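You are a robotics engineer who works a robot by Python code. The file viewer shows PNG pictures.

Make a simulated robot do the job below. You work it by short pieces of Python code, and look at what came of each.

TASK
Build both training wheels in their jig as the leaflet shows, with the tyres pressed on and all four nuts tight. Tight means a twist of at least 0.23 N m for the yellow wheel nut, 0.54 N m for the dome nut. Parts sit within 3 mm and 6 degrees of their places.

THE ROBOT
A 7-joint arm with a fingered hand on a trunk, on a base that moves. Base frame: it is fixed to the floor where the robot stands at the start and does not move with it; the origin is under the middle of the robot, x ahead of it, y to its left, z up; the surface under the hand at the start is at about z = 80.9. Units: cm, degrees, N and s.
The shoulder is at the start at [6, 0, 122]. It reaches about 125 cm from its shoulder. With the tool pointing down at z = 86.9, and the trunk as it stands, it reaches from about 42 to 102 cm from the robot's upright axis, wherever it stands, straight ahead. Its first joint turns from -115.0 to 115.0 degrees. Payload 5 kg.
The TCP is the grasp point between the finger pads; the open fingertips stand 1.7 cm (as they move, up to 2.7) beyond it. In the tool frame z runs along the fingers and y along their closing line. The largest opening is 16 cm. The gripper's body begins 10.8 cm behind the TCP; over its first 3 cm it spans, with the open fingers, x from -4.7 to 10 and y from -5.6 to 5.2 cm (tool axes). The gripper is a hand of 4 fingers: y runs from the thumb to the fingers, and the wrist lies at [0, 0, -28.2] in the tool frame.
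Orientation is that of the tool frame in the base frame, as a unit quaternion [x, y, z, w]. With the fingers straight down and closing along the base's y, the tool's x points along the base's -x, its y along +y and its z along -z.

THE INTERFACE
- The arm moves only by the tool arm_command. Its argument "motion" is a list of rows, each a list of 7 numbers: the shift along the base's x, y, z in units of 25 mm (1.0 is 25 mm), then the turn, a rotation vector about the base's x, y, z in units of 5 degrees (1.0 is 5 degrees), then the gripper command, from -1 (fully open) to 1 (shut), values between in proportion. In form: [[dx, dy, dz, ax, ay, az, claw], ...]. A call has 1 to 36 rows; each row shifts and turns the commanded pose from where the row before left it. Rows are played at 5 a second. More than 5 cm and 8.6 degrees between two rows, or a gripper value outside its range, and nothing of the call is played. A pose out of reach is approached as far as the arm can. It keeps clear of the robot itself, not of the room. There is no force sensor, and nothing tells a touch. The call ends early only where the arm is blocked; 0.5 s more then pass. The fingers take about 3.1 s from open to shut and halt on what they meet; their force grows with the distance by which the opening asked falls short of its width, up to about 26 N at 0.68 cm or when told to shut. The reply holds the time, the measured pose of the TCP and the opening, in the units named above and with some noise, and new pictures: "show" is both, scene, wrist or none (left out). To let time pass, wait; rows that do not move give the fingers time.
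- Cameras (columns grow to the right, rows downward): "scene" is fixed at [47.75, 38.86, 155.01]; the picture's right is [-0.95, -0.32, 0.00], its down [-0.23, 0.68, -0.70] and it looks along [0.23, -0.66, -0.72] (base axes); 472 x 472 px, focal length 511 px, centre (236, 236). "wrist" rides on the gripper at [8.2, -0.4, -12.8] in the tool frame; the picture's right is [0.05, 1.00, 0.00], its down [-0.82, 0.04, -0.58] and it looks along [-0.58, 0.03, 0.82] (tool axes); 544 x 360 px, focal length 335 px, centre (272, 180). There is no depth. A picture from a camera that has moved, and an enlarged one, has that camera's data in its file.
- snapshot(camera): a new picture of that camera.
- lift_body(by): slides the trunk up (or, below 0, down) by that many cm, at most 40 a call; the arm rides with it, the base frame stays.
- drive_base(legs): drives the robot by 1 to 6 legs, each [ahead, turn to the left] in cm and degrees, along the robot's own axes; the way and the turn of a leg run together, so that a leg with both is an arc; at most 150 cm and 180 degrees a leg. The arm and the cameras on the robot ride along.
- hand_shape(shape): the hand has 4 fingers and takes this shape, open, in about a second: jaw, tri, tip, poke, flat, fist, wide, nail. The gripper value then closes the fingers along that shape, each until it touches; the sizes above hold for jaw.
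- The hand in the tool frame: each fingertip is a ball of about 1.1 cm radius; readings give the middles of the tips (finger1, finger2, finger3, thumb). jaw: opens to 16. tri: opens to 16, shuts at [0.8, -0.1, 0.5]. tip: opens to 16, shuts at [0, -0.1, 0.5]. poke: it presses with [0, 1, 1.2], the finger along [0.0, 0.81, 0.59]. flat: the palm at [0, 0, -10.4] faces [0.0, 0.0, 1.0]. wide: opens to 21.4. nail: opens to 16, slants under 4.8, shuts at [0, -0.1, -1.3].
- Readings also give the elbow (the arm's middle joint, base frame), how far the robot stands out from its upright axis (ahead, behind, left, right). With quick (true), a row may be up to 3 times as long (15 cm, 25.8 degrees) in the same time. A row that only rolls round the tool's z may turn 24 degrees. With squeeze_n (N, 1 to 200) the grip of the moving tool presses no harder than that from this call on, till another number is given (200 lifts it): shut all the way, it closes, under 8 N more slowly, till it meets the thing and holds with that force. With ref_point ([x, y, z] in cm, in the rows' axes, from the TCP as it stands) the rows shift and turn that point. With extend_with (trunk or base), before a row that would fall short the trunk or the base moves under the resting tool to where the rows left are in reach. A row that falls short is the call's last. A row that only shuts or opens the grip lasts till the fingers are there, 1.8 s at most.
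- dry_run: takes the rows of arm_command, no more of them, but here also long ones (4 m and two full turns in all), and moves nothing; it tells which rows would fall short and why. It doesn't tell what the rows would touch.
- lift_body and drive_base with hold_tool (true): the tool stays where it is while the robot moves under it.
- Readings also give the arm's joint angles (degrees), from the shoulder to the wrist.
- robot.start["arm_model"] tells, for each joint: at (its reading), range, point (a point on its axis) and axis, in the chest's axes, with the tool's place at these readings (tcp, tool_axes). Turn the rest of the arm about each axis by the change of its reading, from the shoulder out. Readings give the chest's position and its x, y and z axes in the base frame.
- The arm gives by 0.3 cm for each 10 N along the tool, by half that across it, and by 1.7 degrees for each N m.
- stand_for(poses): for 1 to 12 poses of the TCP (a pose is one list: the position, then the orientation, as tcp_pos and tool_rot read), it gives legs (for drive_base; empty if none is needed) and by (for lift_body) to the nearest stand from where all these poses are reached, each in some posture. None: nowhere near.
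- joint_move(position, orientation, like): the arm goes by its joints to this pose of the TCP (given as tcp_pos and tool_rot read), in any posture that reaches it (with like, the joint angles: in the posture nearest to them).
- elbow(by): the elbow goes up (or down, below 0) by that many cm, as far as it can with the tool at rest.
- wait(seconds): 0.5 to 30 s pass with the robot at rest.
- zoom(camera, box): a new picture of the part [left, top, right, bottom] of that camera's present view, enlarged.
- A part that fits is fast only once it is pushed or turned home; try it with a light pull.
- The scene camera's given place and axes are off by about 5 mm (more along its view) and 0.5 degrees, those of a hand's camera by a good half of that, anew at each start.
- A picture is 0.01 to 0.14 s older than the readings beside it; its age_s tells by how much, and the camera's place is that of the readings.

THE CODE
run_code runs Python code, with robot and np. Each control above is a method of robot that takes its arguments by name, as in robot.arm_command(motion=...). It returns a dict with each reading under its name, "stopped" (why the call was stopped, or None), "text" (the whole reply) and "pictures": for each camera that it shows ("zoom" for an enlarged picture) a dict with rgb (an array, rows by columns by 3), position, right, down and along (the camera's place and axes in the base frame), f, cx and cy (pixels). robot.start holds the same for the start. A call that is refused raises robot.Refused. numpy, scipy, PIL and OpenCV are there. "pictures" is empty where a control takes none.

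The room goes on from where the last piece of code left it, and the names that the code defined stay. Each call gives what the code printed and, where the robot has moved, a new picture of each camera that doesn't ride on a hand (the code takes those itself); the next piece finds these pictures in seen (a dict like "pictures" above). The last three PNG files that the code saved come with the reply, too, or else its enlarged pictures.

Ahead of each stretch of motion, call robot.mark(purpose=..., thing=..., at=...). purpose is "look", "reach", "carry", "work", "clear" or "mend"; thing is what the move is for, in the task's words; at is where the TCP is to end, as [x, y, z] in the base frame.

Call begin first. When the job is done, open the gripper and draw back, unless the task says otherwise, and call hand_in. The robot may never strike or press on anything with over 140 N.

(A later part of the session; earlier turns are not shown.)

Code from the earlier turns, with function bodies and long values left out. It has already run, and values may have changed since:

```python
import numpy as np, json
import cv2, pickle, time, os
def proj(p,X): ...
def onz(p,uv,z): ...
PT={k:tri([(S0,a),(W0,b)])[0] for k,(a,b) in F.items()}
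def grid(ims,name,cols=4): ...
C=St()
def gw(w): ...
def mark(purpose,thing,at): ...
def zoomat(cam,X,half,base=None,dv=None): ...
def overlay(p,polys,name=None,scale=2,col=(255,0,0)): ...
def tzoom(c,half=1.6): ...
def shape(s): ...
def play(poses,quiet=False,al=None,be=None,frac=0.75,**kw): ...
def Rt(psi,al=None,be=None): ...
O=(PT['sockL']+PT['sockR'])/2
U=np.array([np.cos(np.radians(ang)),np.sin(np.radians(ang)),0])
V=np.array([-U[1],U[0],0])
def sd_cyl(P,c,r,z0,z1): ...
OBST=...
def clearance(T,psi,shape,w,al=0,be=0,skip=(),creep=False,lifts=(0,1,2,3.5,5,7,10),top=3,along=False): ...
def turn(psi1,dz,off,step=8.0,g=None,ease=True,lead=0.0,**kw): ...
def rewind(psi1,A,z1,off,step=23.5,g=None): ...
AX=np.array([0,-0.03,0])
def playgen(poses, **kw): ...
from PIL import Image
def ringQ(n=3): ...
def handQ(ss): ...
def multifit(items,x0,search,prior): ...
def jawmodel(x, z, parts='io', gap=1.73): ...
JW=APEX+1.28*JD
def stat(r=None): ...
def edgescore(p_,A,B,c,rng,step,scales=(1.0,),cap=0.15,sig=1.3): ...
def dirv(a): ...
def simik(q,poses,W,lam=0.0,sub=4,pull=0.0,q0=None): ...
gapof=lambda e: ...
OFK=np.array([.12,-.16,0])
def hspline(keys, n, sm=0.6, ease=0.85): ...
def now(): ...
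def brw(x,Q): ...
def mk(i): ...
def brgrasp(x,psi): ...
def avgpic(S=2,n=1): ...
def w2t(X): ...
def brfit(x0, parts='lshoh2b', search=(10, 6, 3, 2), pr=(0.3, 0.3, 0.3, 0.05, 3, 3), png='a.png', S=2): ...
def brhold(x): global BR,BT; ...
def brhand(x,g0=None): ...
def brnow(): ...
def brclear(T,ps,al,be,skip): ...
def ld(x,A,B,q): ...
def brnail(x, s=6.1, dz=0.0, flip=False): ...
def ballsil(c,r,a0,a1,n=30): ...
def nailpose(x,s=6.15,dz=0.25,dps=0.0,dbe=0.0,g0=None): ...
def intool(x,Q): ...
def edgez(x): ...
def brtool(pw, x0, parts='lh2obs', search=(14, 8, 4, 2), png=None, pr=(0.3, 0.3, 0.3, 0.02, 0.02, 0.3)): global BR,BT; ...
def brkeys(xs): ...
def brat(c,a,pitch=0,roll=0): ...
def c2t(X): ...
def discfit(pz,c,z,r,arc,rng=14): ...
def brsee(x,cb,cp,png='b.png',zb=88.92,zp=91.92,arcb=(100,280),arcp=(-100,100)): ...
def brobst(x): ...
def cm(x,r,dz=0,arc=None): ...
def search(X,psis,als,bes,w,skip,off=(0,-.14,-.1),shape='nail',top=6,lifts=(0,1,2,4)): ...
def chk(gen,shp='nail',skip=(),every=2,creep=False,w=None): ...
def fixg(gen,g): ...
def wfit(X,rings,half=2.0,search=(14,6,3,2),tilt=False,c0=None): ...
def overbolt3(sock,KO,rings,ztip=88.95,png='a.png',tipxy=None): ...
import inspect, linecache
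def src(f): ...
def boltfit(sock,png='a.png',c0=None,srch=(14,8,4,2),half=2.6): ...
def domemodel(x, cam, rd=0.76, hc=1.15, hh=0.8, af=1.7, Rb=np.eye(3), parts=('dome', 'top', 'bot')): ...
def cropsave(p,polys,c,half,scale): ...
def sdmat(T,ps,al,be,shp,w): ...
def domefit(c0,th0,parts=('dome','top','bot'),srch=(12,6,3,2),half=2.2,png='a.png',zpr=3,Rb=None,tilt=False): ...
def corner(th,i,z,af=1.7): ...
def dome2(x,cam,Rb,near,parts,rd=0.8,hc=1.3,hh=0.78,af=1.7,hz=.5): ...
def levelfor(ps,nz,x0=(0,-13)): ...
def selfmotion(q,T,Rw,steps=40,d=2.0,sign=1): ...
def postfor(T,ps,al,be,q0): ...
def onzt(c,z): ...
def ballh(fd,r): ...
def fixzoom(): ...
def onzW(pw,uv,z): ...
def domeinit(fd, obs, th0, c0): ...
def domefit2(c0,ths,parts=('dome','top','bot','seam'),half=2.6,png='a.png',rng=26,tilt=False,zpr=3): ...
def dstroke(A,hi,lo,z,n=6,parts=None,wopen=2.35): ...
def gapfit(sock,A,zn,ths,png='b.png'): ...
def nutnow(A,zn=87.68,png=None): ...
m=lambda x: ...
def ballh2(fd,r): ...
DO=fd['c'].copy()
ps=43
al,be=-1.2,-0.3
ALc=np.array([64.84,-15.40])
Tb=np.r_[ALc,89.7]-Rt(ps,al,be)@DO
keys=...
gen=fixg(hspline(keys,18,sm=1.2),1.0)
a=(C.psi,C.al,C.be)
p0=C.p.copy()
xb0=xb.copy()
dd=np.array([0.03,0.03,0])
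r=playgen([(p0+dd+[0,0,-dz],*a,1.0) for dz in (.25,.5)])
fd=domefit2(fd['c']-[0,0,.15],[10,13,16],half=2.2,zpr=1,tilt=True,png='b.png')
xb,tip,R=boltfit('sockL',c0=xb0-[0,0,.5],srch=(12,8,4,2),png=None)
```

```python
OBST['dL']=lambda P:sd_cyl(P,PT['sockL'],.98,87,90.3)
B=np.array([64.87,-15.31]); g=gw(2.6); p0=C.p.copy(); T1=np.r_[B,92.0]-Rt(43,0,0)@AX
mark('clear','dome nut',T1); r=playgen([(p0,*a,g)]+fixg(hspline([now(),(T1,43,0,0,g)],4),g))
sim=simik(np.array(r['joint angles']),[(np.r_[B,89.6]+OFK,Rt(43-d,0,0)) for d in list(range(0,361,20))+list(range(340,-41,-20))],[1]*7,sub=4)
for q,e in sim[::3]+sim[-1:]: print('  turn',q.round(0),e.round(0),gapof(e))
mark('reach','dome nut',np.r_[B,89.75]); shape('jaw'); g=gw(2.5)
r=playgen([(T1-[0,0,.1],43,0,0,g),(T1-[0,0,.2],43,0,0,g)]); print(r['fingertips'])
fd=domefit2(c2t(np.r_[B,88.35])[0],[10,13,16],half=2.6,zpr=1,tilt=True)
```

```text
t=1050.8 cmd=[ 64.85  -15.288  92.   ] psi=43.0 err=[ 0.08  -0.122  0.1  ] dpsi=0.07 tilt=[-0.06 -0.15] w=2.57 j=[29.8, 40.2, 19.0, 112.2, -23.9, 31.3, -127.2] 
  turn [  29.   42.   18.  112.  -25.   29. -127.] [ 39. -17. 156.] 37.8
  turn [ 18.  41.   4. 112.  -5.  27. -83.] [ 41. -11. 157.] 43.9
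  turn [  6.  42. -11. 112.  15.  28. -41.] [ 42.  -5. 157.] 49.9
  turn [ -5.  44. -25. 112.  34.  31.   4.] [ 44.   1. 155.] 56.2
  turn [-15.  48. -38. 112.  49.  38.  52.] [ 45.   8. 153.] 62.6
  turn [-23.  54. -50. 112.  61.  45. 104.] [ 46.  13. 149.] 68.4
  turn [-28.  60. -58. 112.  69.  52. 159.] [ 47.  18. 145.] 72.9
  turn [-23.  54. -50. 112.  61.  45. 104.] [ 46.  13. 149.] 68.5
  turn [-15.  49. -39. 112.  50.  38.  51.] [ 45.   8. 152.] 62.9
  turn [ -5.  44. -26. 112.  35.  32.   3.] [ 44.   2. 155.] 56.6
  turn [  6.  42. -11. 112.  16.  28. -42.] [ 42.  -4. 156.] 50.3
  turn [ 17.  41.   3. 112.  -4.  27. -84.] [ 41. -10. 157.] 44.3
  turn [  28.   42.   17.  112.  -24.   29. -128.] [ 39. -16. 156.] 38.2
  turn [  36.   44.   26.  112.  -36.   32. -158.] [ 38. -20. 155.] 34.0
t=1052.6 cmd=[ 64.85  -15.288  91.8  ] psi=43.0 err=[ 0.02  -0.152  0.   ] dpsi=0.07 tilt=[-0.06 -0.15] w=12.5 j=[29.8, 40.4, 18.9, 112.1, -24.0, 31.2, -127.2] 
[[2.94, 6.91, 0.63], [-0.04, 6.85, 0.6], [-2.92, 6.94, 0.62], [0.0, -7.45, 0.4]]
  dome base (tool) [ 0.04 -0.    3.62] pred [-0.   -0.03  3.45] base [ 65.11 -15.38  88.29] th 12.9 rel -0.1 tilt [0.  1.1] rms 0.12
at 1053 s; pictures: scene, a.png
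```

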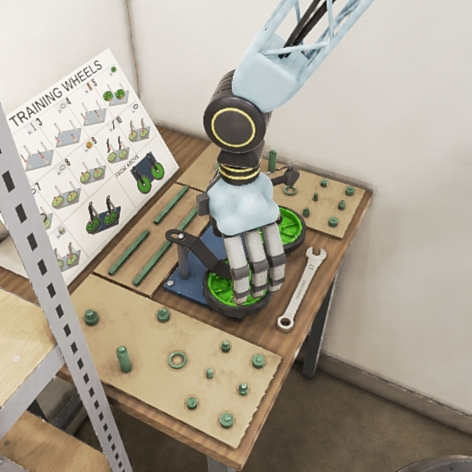

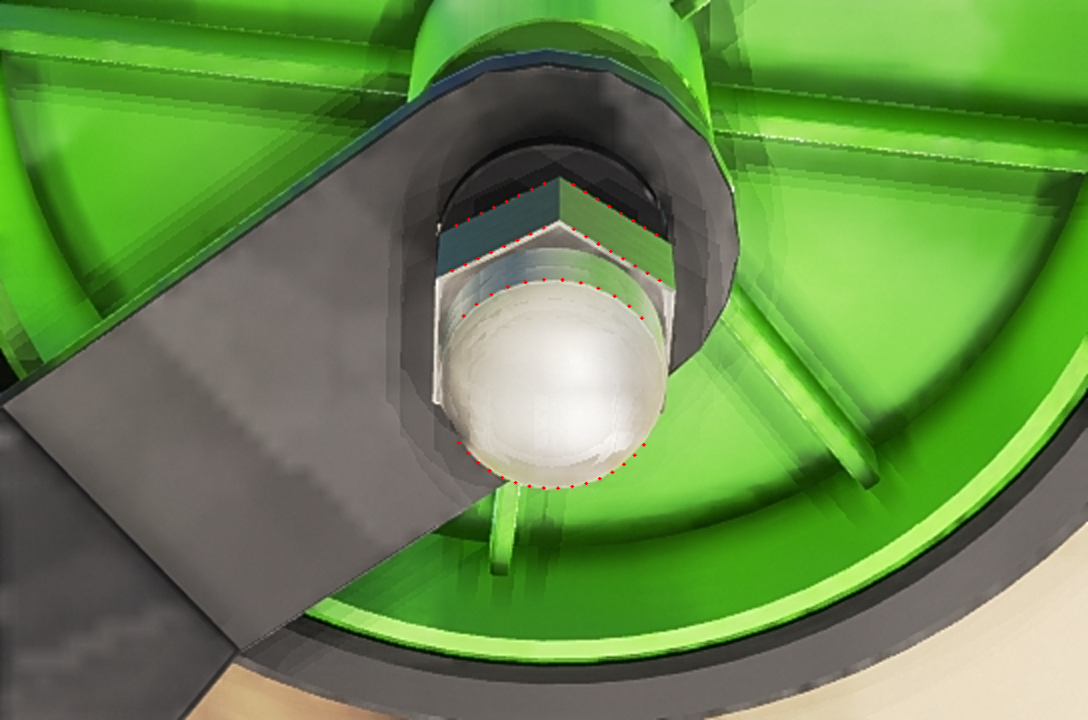

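```python
B=B+(Rt(43)@np.array([.03,.08,0]))[:2]; T=np.r_[B,89.7]-Rt(43,0,0)@AX; p0=C.p.copy()
r=playgen([(p0+(T-p0)*t,43,0,0,g) for t in (.04,.1,.2,.32,.46,.6,.74,.86,.95,1.)]); print(r['fingertips'])
mark('work','dome nut',T); r=play([(C.p.copy(),C.psi,1.0)],squeeze_n=6); print(r['fingertips']); IM=[tzoom([0,0,.8],2.0)['rgb']]
r=turn(-317,-0.15,AX,step=21); print(r['fingertips']); stat(); IM.append(tzoom([0,0,.8],2.0)['rgb'])
Image.fromarray(cv2.resize(np.hstack(IM),None,fx=1.5,fy=1.5)).save('a.png')
```

```text
t=1056.7 cmd=[ 64.773 -15.25   89.7  ] psi=43.0 err=[ 0.067 -0.02   0.04 ] dpsi=0.07 tilt=[-0.06 -0.15] w=2.55 j=[28.9, 42.3, 17.8, 112.0, -25.0, 29.3, -126.3] 
[[3.03, 2.3, 0.63], [0.02, 2.28, 0.6], [-3.02, 2.28, 0.58], [0.05, -2.47, 0.41]]
t=1058.0 cmd=[ 64.773 -15.25   89.7  ] psi=43.0 err=[ 0.057 -0.02   0.06 ] dpsi=0.07 tilt=[-0.06 -0.15] w=0.95 j=[28.9, 42.3, 17.8, 112.0, -25.0, 29.3, -126.3] 
[[3.03, 0.94, 0.64], [-0.12, 1.82, 0.69], [-3.03, 0.87, 0.53], [-0.04, -1.91, 0.45]]
t=1062.4 cmd=[ 64.773 -15.25   89.55 ] psi=-317.0 err=[ 0.157 -0.21   0.01 ] dpsi=-0.18 tilt=[-0.28 -0.23] w=0.81 j=[-27.9, 60.1, -57.7, 112.1, 68.8, 51.7, 159.2] 
[[3.01, 0.82, 0.41], [-0.12, 1.82, 0.69], [-3.0, 0.67, 0.62], [0.0, -1.83, 0.45]]
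  elbow [46.96, 17.79, 145.04] wall gap 73.0 chest [-0.01, 0.06, 122.22] out [71.1, 31.0, 35.0, 35.0]
at 1062 s; pictures: scene, a.png
```

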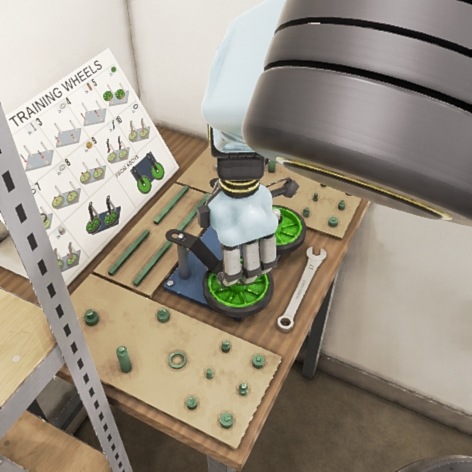

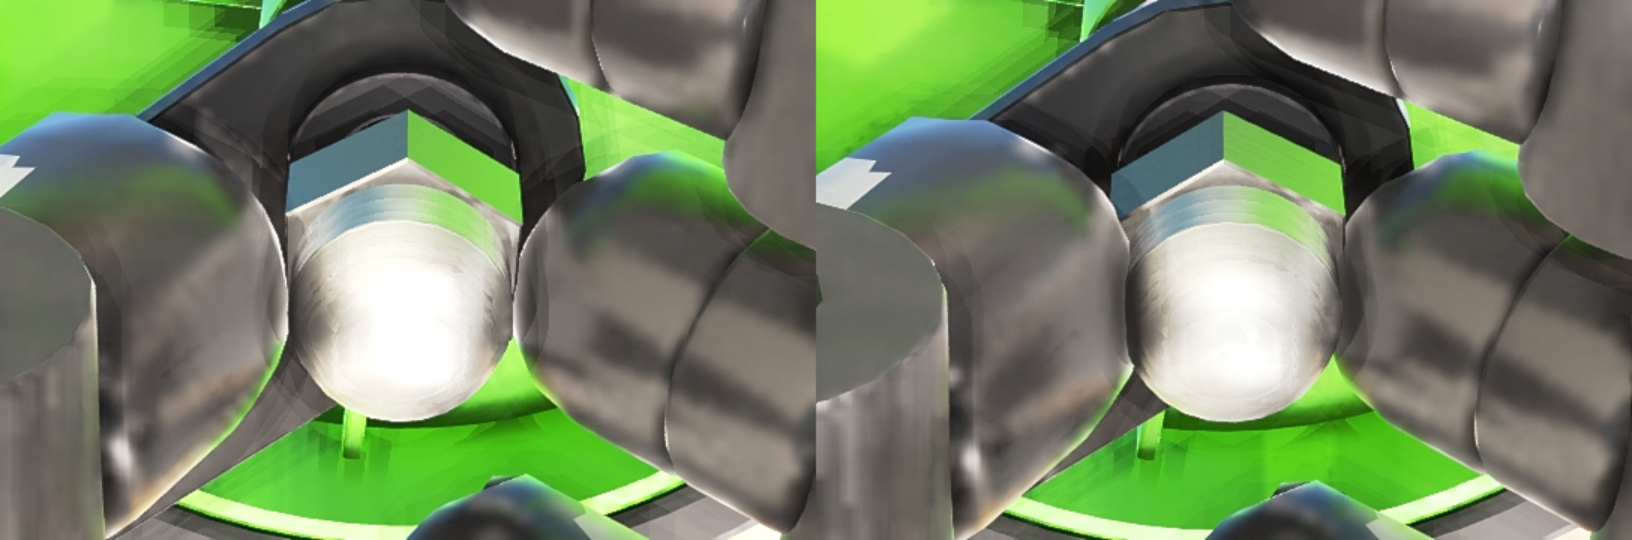

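```python
B=np.array([64.84,-15.33]); IM=[]
for k in range(2): IM+=dstroke(B,43,-317,89.48)
grid(IM,'a.png',2); f1=nutnow(B,87.9)
```

```text
t=1067.8 cmd=[ 64.82  -15.308  89.48 ] psi=43.0 err=[ 0.09  -0.172  0.06 ] dpsi=0.18 tilt=[-0.08  0.21] w=2.43 j=[28.8, 42.5, 17.8, 111.8, -25.0, 29.7, -126.5] 
t=1073.4 cmd=[ 64.82  -15.308  89.48 ] psi=-317.0 err=[-0.03  -0.162  0.04 ] dpsi=0.18 tilt=[ 0.19 -0.17] w=0.83 j=[-28.1, 60.6, -58.3, 112.0, 69.4, 52.6, 158.5] 
  tips [0.01, 1.77, 0.66] [0.06, -1.8, 0.33]
t=1078.8 cmd=[ 64.82  -15.308  89.48 ] psi=43.0 err=[0.07  0.008 0.06 ] dpsi=0.07 tilt=[-0.21 -0.08] w=2.42 j=[27.7, 42.2, 16.3, 112.1, -23.4, 28.8, -127.8] 
t=1084.2 cmd=[ 64.82  -15.308  89.48 ] psi=-317.0 err=[-0.07  -0.052  0.05 ] dpsi=-0.29 tilt=[-0.07 -0.15] w=0.6 j=[-28.3, 60.7, -58.4, 112.1, 69.5, 52.5, 159.0] 
  tips [-0.06, 1.79, 0.67] [0.05, -1.81, 0.45]
   psi -317.0 nut flats 25.0 rel 12.0 tool [-0.    0.07  1.58]
at 1084 s; pictures: scene, a.png
```

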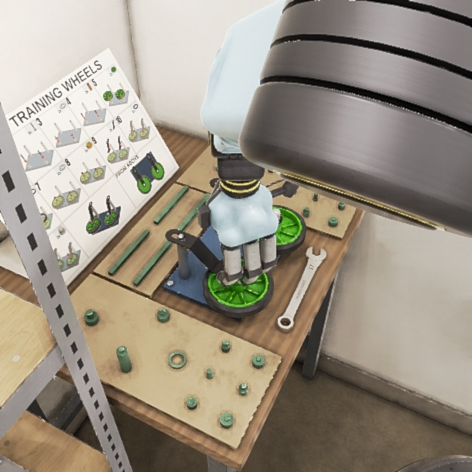

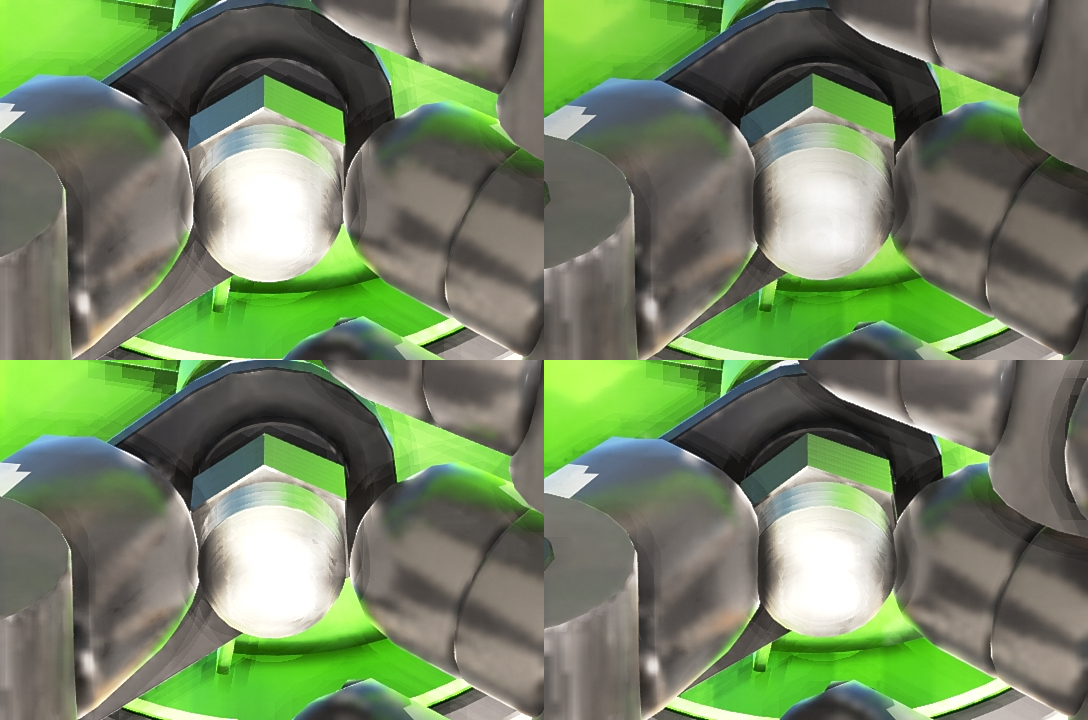

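```python
IM=dstroke(B,55,-318,89.46); grid(IM,'a.png',2); f1=nutnow(B,87.75,png='b.png')
```

```text
t=1089.8 cmd=[ 64.815 -15.313  89.46 ] psi=55.0 err=[ 0.025 -0.067  0.19 ] dpsi=0.28 tilt=[ 0.05 -0.1 ] w=2.38 j=[30.0, 42.6, 19.1, 112.2, -27.0, 29.3, -137.0] 
t=1095.3 cmd=[ 64.82  -15.308  89.46 ] psi=-318.0 err=[ 0.07  -0.062  0.23 ] dpsi=0.09 tilt=[-0.13 -0.3 ] w=0.74 j=[-28.7, 61.1, -59.1, 112.3, 70.0, 53.0, 159.4] 
  tips [-0.02, 1.66, 0.56] [-0.04, -1.8, 0.44]
   psi -318.0 nut flats 6.1 rel -5.9 tool [-0.09  0.07  2.04]
at 1095 s; pictures: scene, a.png, b.png
```

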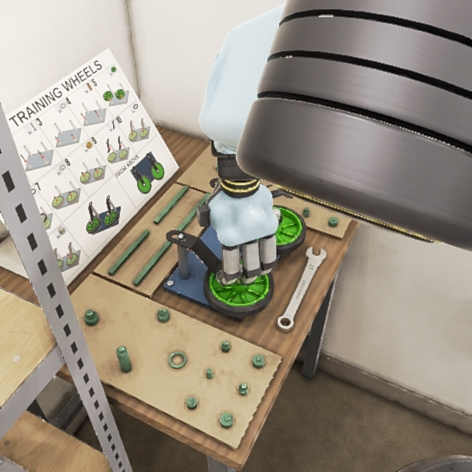

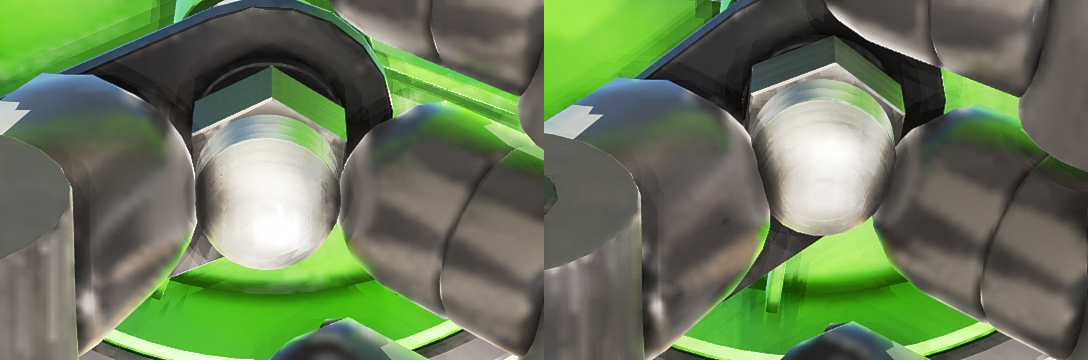

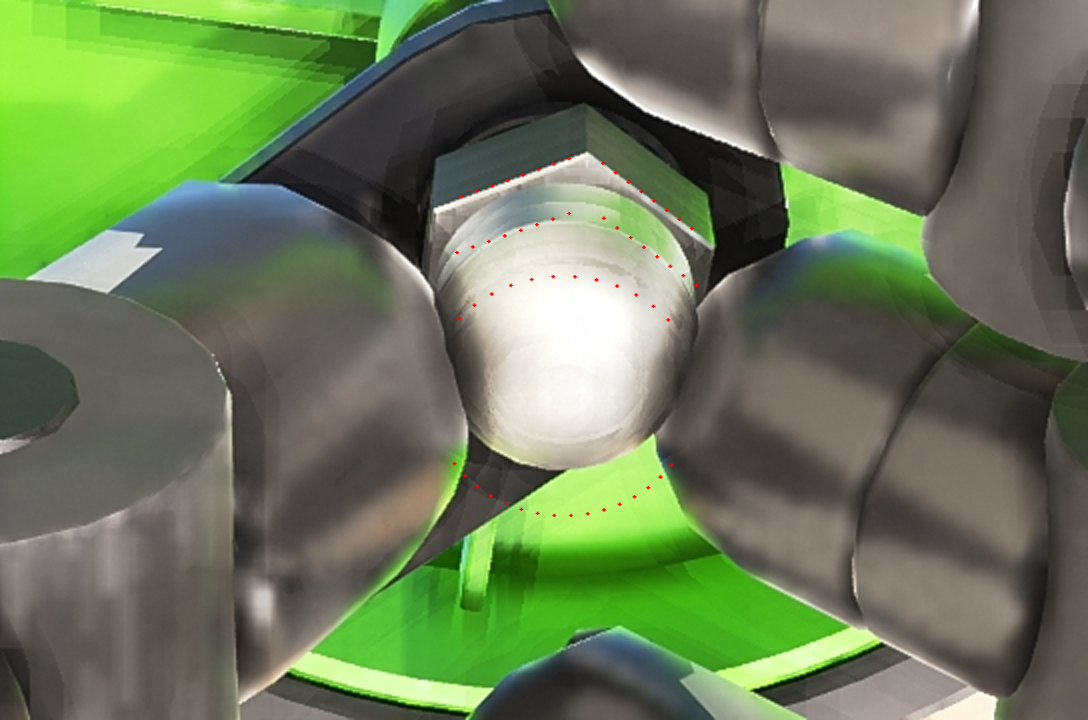

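```python
r=play([(C.p.copy(),C.psi,gw(2.5))])
fd=domefit2(c2t(np.r_[B,87.6])[0]+[.15,0,0],C.psi+90+np.arange(-30,30,4),half=2.2,png='a.png',zpr=.5,rng=24); print(fd['th']%60)
xb,tip,R=boltfit('sockL',c0=fd['c']+[0,0,.2],srch=(10,6,3,2),png='b.png')
```

```text
t=1096.8 cmd=[ 64.82  -15.308  89.46 ] psi=-318.0 err=[ 0.04  -0.072  0.19 ] dpsi=0.20 tilt=[-0.07 -0.15] w=2.53 j=[-28.7, 61.1, -59.0, 112.3, 70.0, 53.0, 159.2] 
  dome base (tool) [-0.01 -0.11  1.83] pred [ 0.15 -0.03  1.86] base [ 64.91 -15.37  87.75] th -233.3 rel -5.3 tilt [0. 0.] rms 0.24
6.651679044937907
  bracket hole (tool) [ 0.01 -0.08  2.19] base [ 64.87 -15.35  87.4 ] rms 0.4
at 1097 s; pictures: scene, a.png, b.png
```

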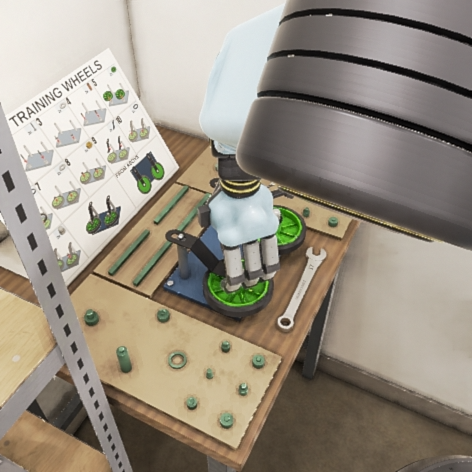

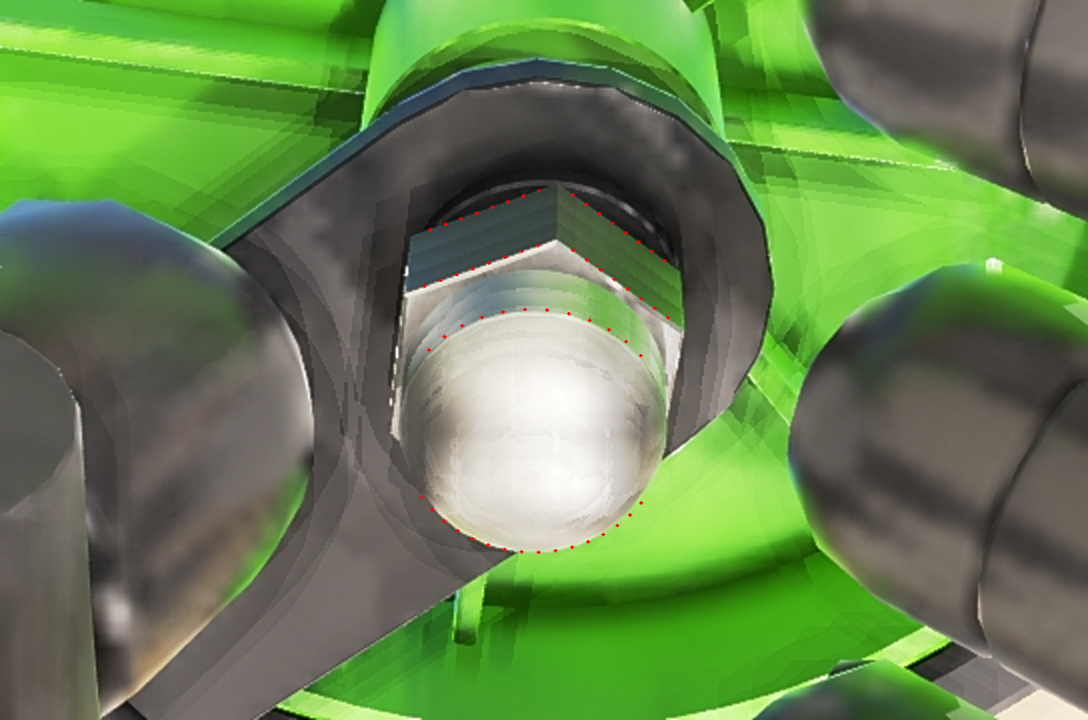

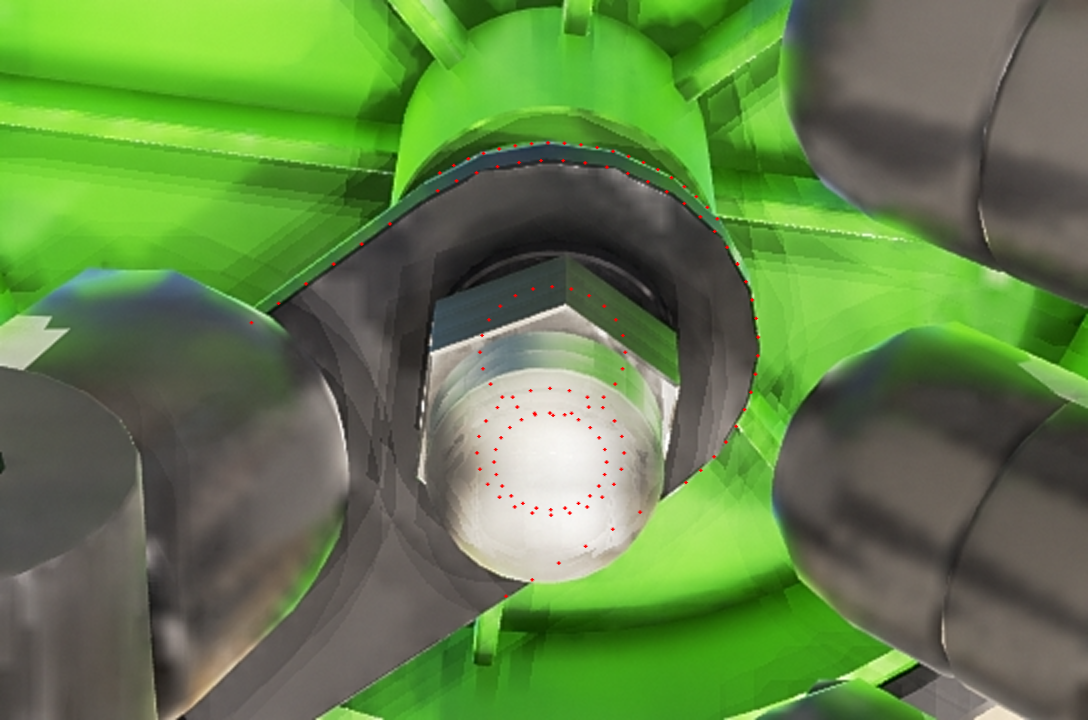

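```python
rewind(-143.4,B,89.36,AX); r=play([(C.p.copy(),C.psi,1.0)],squeeze_n=7); IM=[nutnow(B)['p']['rgb']]
r=turn(-143.4-45,0,AX,step=15); f1=nutnow(B); IM.append(f1['p']['rgb']); grid(IM,'a.png',2)
```

```text
t=1099.4 cmd=[ 64.858 -15.354  89.36 ] psi=-143.4 err=[ 0.022 -0.096  0.13 ] dpsi=0.02 tilt=[-0.11 -0.04] w=2.52 j=[-7.4, 45.0, -28.2, 112.1, 38.4, 32.4, 6.4] 
t=1100.5 cmd=[ 64.858 -15.354  89.36 ] psi=-143.4 err=[ 0.012 -0.086  0.13 ] dpsi=-0.13 tilt=[-0.07 -0.14] w=0.96 j=[-7.4, 45.0, -28.2, 112.1, 38.4, 32.4, 6.5] 
   psi -143.4 nut flats 6.7 rel 0.1 tool [-0.18  0.04  1.64]
t=1101.8 cmd=[ 64.836 -15.36   89.36 ] psi=-188.4 err=[0.064 0.03  0.26 ] dpsi=0.14 tilt=[ 0.11 -0.12] w=0.65 j=[-14.7, 48.3, -38.0, 112.1, 49.6, 37.3, 42.6] 
   psi -188.4 nut flats 37.5 rel 15.9 tool [-0.21  0.18  1.71]
at 1102 s; pictures: scene, a.png
```

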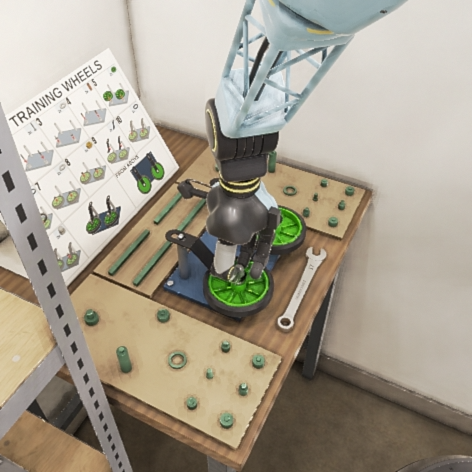

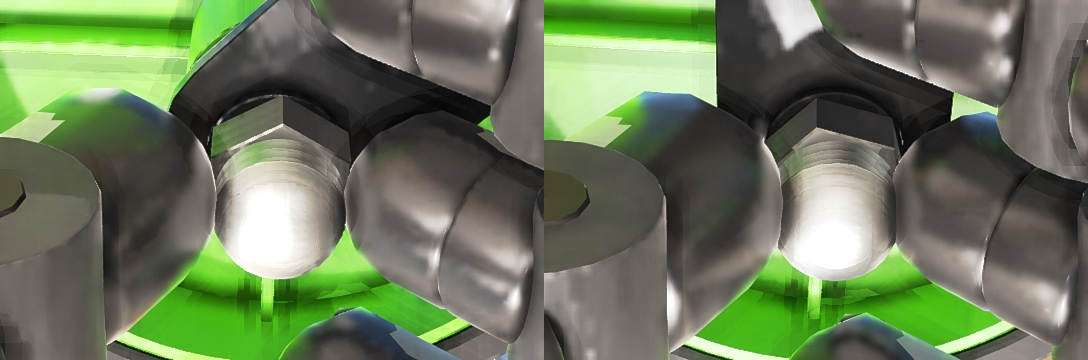

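```python
B2=B+(Rt(C.psi)@np.array([-.15,.2,0]))[:2]; p1=np.r_[B2,89.3]; ps1=C.psi
r=play([(np.r_[B+(B2-B)*t,89.36-.06*t]-Rt(ps1-d)@AX,ps1-d,1.0) for t,d in ((.5,8),(1,16),(1,24),(1,32),(1,40))]); f1=nutnow(B2,png='a.png')
```

```text
t=1103.2 cmd=[ 64.64  -15.526  89.3  ] psi=-228.4 err=[0.    0.086 0.24 ] dpsi=0.35 tilt=[0.3  0.12] w=0.57 j=[-19.9, 52.1, -45.8, 112.2, 57.8, 42.4, 76.3] 
   psi -228.4 nut flats 39.9 rel -1.7 tool [ 0.17 -0.14  1.57]
at 1103 s; pictures: scene, a.png
```

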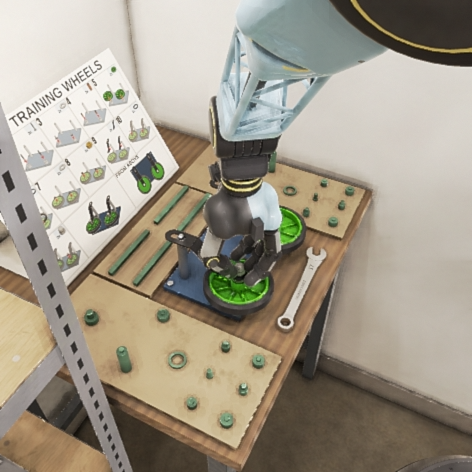

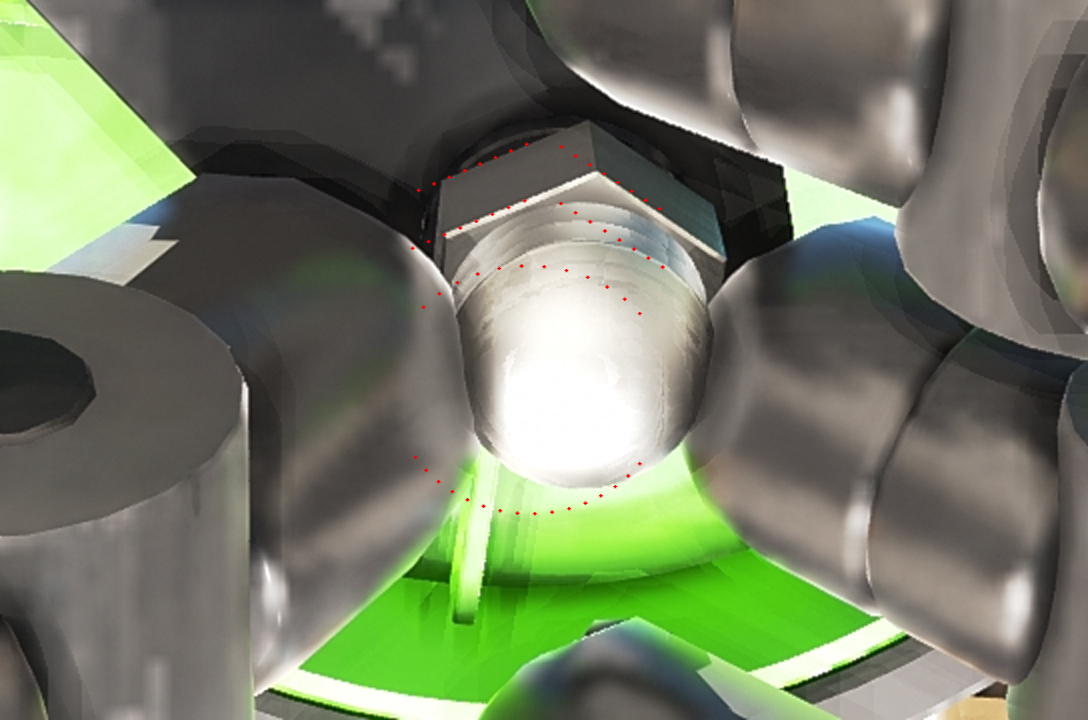

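```python
ks=sorted([k for k in linecache.cache if k.startswith('code')],key=lambda s:int(''.join(c for c in s if c.isdigit())))
import re
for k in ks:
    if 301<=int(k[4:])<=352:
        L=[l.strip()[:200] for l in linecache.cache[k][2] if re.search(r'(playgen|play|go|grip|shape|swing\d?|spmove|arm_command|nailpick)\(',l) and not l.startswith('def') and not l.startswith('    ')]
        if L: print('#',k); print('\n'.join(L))
for l in C.log:
    if 462<l[0]<560: print(l[0],l[1].round(2),round(l[2],1),'g',round(l[3],3),'w',l[6],np.round(np.array(l[4])-l[1],2))
```

```text
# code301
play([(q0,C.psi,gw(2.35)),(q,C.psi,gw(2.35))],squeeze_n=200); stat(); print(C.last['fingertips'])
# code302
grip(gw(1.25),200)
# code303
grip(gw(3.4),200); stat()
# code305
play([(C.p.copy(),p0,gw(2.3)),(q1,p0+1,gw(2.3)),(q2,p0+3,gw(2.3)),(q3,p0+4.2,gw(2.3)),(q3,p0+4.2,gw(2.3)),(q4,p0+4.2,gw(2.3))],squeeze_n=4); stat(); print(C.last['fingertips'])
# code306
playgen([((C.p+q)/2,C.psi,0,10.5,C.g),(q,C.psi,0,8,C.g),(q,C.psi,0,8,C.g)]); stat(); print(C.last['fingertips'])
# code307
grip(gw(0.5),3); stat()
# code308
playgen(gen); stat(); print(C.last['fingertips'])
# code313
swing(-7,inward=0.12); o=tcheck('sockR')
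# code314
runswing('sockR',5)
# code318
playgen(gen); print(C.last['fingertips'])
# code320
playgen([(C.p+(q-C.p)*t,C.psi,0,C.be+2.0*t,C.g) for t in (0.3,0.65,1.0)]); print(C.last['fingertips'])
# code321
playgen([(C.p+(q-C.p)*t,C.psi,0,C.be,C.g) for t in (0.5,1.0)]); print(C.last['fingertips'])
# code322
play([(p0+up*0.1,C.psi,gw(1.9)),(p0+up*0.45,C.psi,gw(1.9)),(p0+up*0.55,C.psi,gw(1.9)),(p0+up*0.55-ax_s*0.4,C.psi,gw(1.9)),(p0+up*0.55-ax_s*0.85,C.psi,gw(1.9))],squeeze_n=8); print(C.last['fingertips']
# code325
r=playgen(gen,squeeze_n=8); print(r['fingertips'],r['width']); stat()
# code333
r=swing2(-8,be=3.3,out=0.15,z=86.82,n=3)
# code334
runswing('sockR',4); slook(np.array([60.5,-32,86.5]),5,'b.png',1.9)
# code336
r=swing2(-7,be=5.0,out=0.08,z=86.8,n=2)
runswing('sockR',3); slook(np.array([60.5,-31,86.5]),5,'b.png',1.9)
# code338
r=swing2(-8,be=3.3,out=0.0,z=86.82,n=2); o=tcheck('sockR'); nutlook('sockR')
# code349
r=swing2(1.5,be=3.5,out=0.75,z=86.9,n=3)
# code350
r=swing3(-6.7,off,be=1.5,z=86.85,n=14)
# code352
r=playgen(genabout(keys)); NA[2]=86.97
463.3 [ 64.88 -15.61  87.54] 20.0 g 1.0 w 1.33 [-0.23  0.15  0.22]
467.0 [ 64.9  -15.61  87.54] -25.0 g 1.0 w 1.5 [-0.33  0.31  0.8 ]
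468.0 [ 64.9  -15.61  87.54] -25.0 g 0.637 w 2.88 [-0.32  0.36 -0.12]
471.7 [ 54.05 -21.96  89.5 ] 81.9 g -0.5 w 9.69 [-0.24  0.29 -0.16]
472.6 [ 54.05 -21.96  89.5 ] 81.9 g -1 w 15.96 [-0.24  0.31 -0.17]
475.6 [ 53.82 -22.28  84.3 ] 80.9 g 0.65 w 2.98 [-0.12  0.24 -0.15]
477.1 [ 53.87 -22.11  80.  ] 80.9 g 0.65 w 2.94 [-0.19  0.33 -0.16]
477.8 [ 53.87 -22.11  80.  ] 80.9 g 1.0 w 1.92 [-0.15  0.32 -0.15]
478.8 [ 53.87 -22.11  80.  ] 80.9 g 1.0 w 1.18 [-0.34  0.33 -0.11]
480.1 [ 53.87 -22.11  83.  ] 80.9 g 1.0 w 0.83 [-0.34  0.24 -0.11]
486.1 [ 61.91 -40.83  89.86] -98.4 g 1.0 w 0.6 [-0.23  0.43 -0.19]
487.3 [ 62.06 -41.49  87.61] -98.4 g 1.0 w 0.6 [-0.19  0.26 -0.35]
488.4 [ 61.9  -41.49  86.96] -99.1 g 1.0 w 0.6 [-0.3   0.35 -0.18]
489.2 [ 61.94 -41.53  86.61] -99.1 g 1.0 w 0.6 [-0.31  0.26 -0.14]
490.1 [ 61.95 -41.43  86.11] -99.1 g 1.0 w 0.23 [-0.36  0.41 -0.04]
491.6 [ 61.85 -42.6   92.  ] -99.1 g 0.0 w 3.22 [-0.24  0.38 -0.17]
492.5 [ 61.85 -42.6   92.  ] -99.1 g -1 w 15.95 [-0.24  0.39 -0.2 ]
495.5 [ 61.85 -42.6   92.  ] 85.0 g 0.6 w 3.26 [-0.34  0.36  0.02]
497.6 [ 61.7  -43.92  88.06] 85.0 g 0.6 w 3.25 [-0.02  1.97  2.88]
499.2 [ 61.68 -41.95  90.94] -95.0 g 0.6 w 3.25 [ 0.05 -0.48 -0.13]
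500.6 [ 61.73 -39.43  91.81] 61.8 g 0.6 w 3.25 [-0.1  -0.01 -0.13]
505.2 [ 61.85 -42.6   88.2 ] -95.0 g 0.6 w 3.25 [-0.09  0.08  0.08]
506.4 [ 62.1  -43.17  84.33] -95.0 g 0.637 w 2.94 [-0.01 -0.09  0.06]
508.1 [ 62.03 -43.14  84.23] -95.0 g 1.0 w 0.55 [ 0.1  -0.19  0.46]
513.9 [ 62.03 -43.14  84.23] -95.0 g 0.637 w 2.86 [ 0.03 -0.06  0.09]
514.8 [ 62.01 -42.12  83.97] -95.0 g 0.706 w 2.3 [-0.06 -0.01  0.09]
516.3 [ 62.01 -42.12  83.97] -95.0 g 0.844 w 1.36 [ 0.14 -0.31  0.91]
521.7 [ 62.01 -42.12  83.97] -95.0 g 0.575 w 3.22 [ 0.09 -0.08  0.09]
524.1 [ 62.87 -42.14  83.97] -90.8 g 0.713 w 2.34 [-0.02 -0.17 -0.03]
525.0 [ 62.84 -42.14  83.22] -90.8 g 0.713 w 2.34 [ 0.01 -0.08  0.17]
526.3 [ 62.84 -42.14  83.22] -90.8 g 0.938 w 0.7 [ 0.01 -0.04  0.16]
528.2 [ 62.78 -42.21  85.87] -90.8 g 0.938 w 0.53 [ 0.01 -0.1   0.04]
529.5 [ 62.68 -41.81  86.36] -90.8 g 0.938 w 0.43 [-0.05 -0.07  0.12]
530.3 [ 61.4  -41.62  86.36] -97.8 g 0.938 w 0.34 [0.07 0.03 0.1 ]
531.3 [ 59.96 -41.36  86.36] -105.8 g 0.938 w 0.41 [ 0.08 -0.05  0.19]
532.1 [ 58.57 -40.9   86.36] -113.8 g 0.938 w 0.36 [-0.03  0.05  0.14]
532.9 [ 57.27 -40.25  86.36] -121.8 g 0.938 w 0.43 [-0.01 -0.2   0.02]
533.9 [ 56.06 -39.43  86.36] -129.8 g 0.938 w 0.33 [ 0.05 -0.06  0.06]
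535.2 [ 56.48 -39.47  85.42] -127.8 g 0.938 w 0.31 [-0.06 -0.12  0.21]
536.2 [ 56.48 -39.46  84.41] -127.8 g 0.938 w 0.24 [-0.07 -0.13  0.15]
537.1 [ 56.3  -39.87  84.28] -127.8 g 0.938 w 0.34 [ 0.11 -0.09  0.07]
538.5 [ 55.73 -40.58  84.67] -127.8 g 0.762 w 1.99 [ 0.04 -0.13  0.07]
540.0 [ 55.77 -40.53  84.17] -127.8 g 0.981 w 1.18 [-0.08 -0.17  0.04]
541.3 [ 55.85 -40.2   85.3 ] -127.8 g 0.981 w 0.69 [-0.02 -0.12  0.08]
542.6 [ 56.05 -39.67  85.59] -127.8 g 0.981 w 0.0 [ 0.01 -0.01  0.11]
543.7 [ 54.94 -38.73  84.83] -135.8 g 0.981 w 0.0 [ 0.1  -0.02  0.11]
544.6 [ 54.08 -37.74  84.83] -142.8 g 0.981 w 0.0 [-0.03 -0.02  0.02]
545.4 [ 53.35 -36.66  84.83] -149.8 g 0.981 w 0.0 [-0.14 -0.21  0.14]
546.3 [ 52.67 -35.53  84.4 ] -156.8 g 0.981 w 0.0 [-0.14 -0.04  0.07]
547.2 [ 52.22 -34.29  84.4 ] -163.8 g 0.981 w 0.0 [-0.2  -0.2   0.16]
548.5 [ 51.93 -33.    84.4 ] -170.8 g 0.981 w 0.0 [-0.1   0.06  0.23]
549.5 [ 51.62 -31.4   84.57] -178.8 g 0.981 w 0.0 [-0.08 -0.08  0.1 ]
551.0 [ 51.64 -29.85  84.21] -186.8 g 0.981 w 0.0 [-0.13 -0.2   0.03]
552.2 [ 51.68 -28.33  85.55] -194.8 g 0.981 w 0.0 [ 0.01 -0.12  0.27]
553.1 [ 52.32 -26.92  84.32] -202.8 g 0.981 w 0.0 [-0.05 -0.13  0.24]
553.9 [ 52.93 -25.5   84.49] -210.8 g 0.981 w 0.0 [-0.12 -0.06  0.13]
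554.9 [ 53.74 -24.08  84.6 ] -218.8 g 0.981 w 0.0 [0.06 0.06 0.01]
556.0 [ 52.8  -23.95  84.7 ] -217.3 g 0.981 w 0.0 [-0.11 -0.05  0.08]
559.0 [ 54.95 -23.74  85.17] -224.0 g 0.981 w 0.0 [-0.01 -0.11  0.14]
at 1103 s; pictures: none, as the robot has not moved
```

```python
mark('clear','dome nut',C.p+[0,0,5]); r=play([(C.p.copy(),C.psi,gw(2.7))])
fL=domefit2(c2t(np.r_[B,87.65])[0],C.psi+90+np.arange(-16,12,3),half=2.2,png='b.png',zpr=.5,rng=24); FLL=fL['th']%60; print('left flats',FLL)
def spworld(x,Q):  # x: ring xy, direction, (flat on a surface: mid-plane z at ring and at jaw)
    Q=np.atleast_2d(Q).astype(float); d=dirv(x[2]); n=dirv(x[2]+90); return np.r_[x[:2],0]+Q[:,:1]*d+Q[:,1:2]*n+np.c_[0*Q[:,:2],Q[:,2]+80.65+(80.43-80.65)*Q[:,0]/18.8]
JA,JB=jawmodel([JW[0],JW[1],15.3],0.33,'iov'); RQ=ringQ(); HQ=handQ(np.linspace(3.45,14.45,24))
def spscene(x0,png='a.png'):
    pics=[zoomat('scene',spworld(x0,q)[0],h) for q,h in (([0,0,0],2),([18.3,.3,0],2),([9,0,0],8))]
    items=[(p_,lambda x,Q=Q:(spworld(x,Q[0]),spworld(x,Q[1]))) for p_,Q in zip(pics,(RQ,(JA,JB),HQ))]; cs=[]
    for (p_,m),q in zip(items[:2],([0,0,.55],[18.3,.3,.33])):
        c=spworld(x0,q)[0]; _,d,_=edgescore(p_,*m(x0),proj(p_,c)[0],24,1,sig=1.0,cap=.5); cs.append(np.ravel(onz(p_,proj(p_,c)[0]+d,c[2])))
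    x1=np.r_[cs[0][:2],np.degrees(np.arctan2(*(cs[1]-cs[0])[1::-1]))-0.94]; print(np.linalg.norm((cs[1]-cs[0])[:2]))
    x,rms=multifit(items,x1,(4,2.5,2),lambda x:(x-x1)*.1); print('spanner',x.round(2),round(rms,2))
    Image.fromarray(np.hstack([overlay(p_,[m(x)[0]],None,1.2) for p_,m in items])).save(png); return x
xsp=spscene(np.array([55.1,-13.1,-95.]))
for s_ in (9.1,): P=spworld(xsp,[s_,0,0])[0]; print(P,(P-O)@U,(P-O)@V)
```

```text
t=1104.8 cmd=[ 64.64  -15.526  89.3  ] psi=-228.4 err=[-0.03  -0.124  0.12 ] dpsi=0.35 tilt=[0.15 0.06] w=2.79 j=[-19.9, 52.2, -45.8, 112.2, 57.8, 42.3, 76.2] 
  dome base (tool) [-0.07 -0.21  1.68] pred [-0.01 -0.28  1.65] base [ 64.88 -15.16  87.82] th -141.3 rel -2.9 tilt [0. 0.] rms 0.22
left flats 38.748164913110884
18.31852904178642
spanner [ 55.34 -13.02 -95.81] 0.46
[ 54.416 -22.077  80.544] -9.485136989816027 -0.054505303939308775
at 1105 s; pictures: scene, b.png, a.png
```

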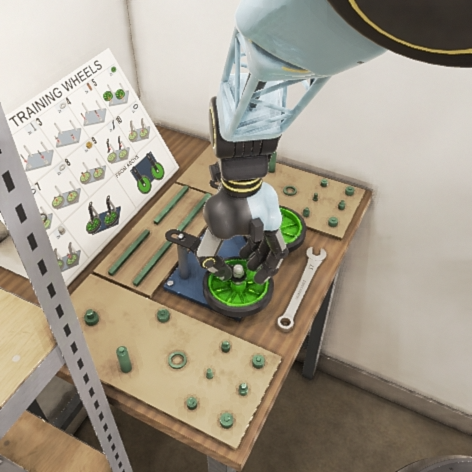

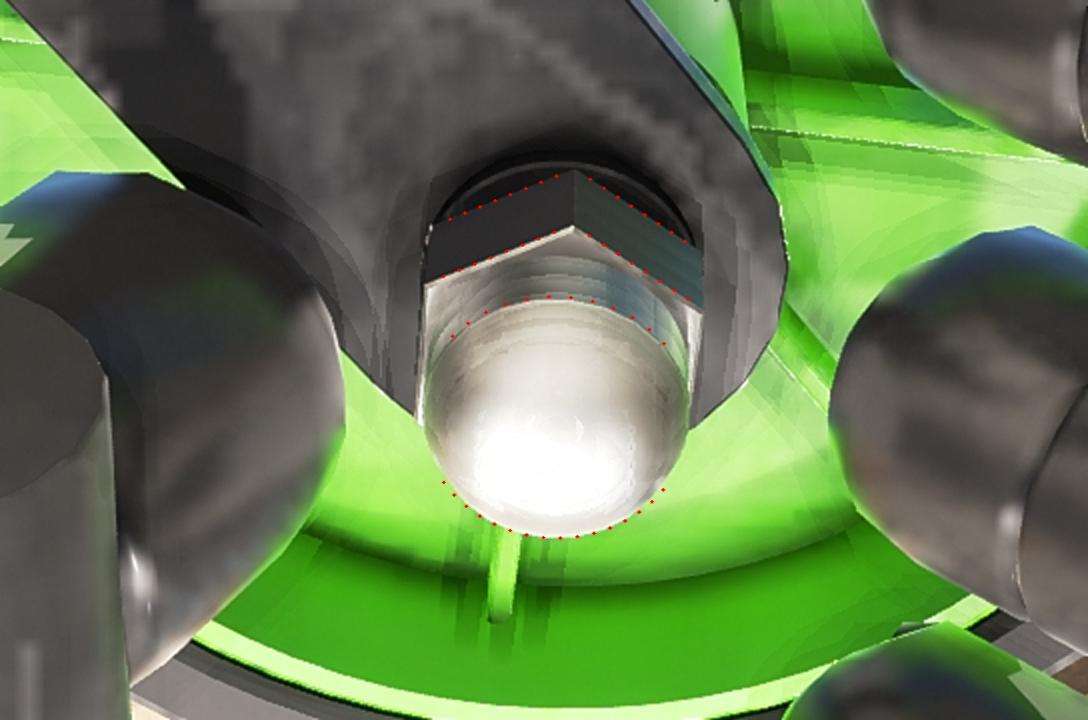

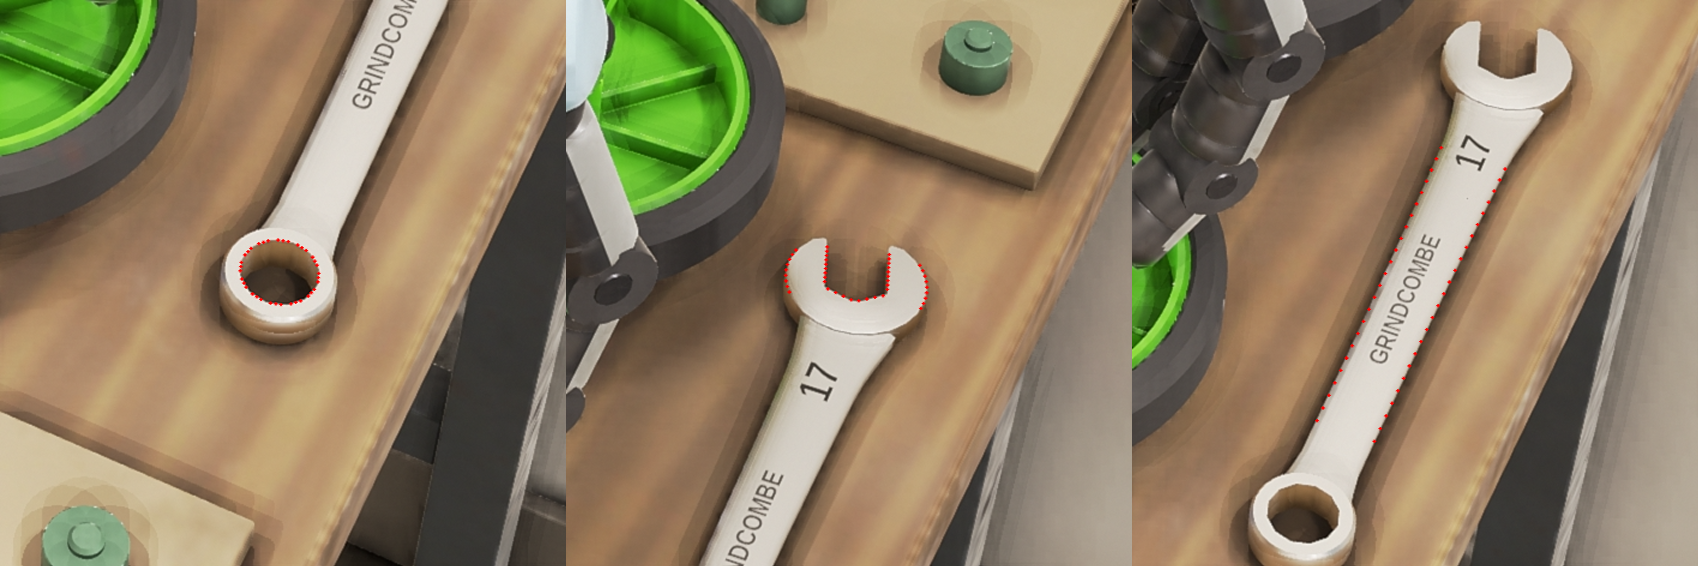

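```python
def avgzoom(X,half,n=4):
    ps_=[zoomat('scene',X,half) for k in range(n)]; p=ps_[0]; p['rgb']=np.mean([q['rgb'] for q in ps_],0).astype(np.uint8); return p
def gam(im,g=.55): return (255*(im/255.)**g).astype(np.uint8)
sL=avgzoom([64.98,-15.5,88],2); sR=avgzoom([62.72,-31.42,88],2); ims=[]
for s,c in ((sL,[64.98,-15.5,88]),(sR,[62.72,-31.42,88])):
    q=proj(s,np.array(c))[0].astype(int); ims.append(cv2.resize(gam(s['rgb'][q[1]-80:q[1]+80,q[0]-80:q[0]+80]),None,fx=5,fy=5,interpolation=cv2.INTER_CUBIC))
Image.fromarray(np.hstack(ims)).save('a.png')
ps_=[tzoom(fL['c']+[.6,0,0],1.0) for k in range(4)]; im=np.mean([q['rgb'] for q in ps_],0); Image.fromarray(cv2.resize(gam(im,.45),None,fx=2.4,fy=2.4,interpolation=cv2.INTER_CUBIC)).save('b.png')
```

```text
at 1105 s; pictures: a.png, b.png
```

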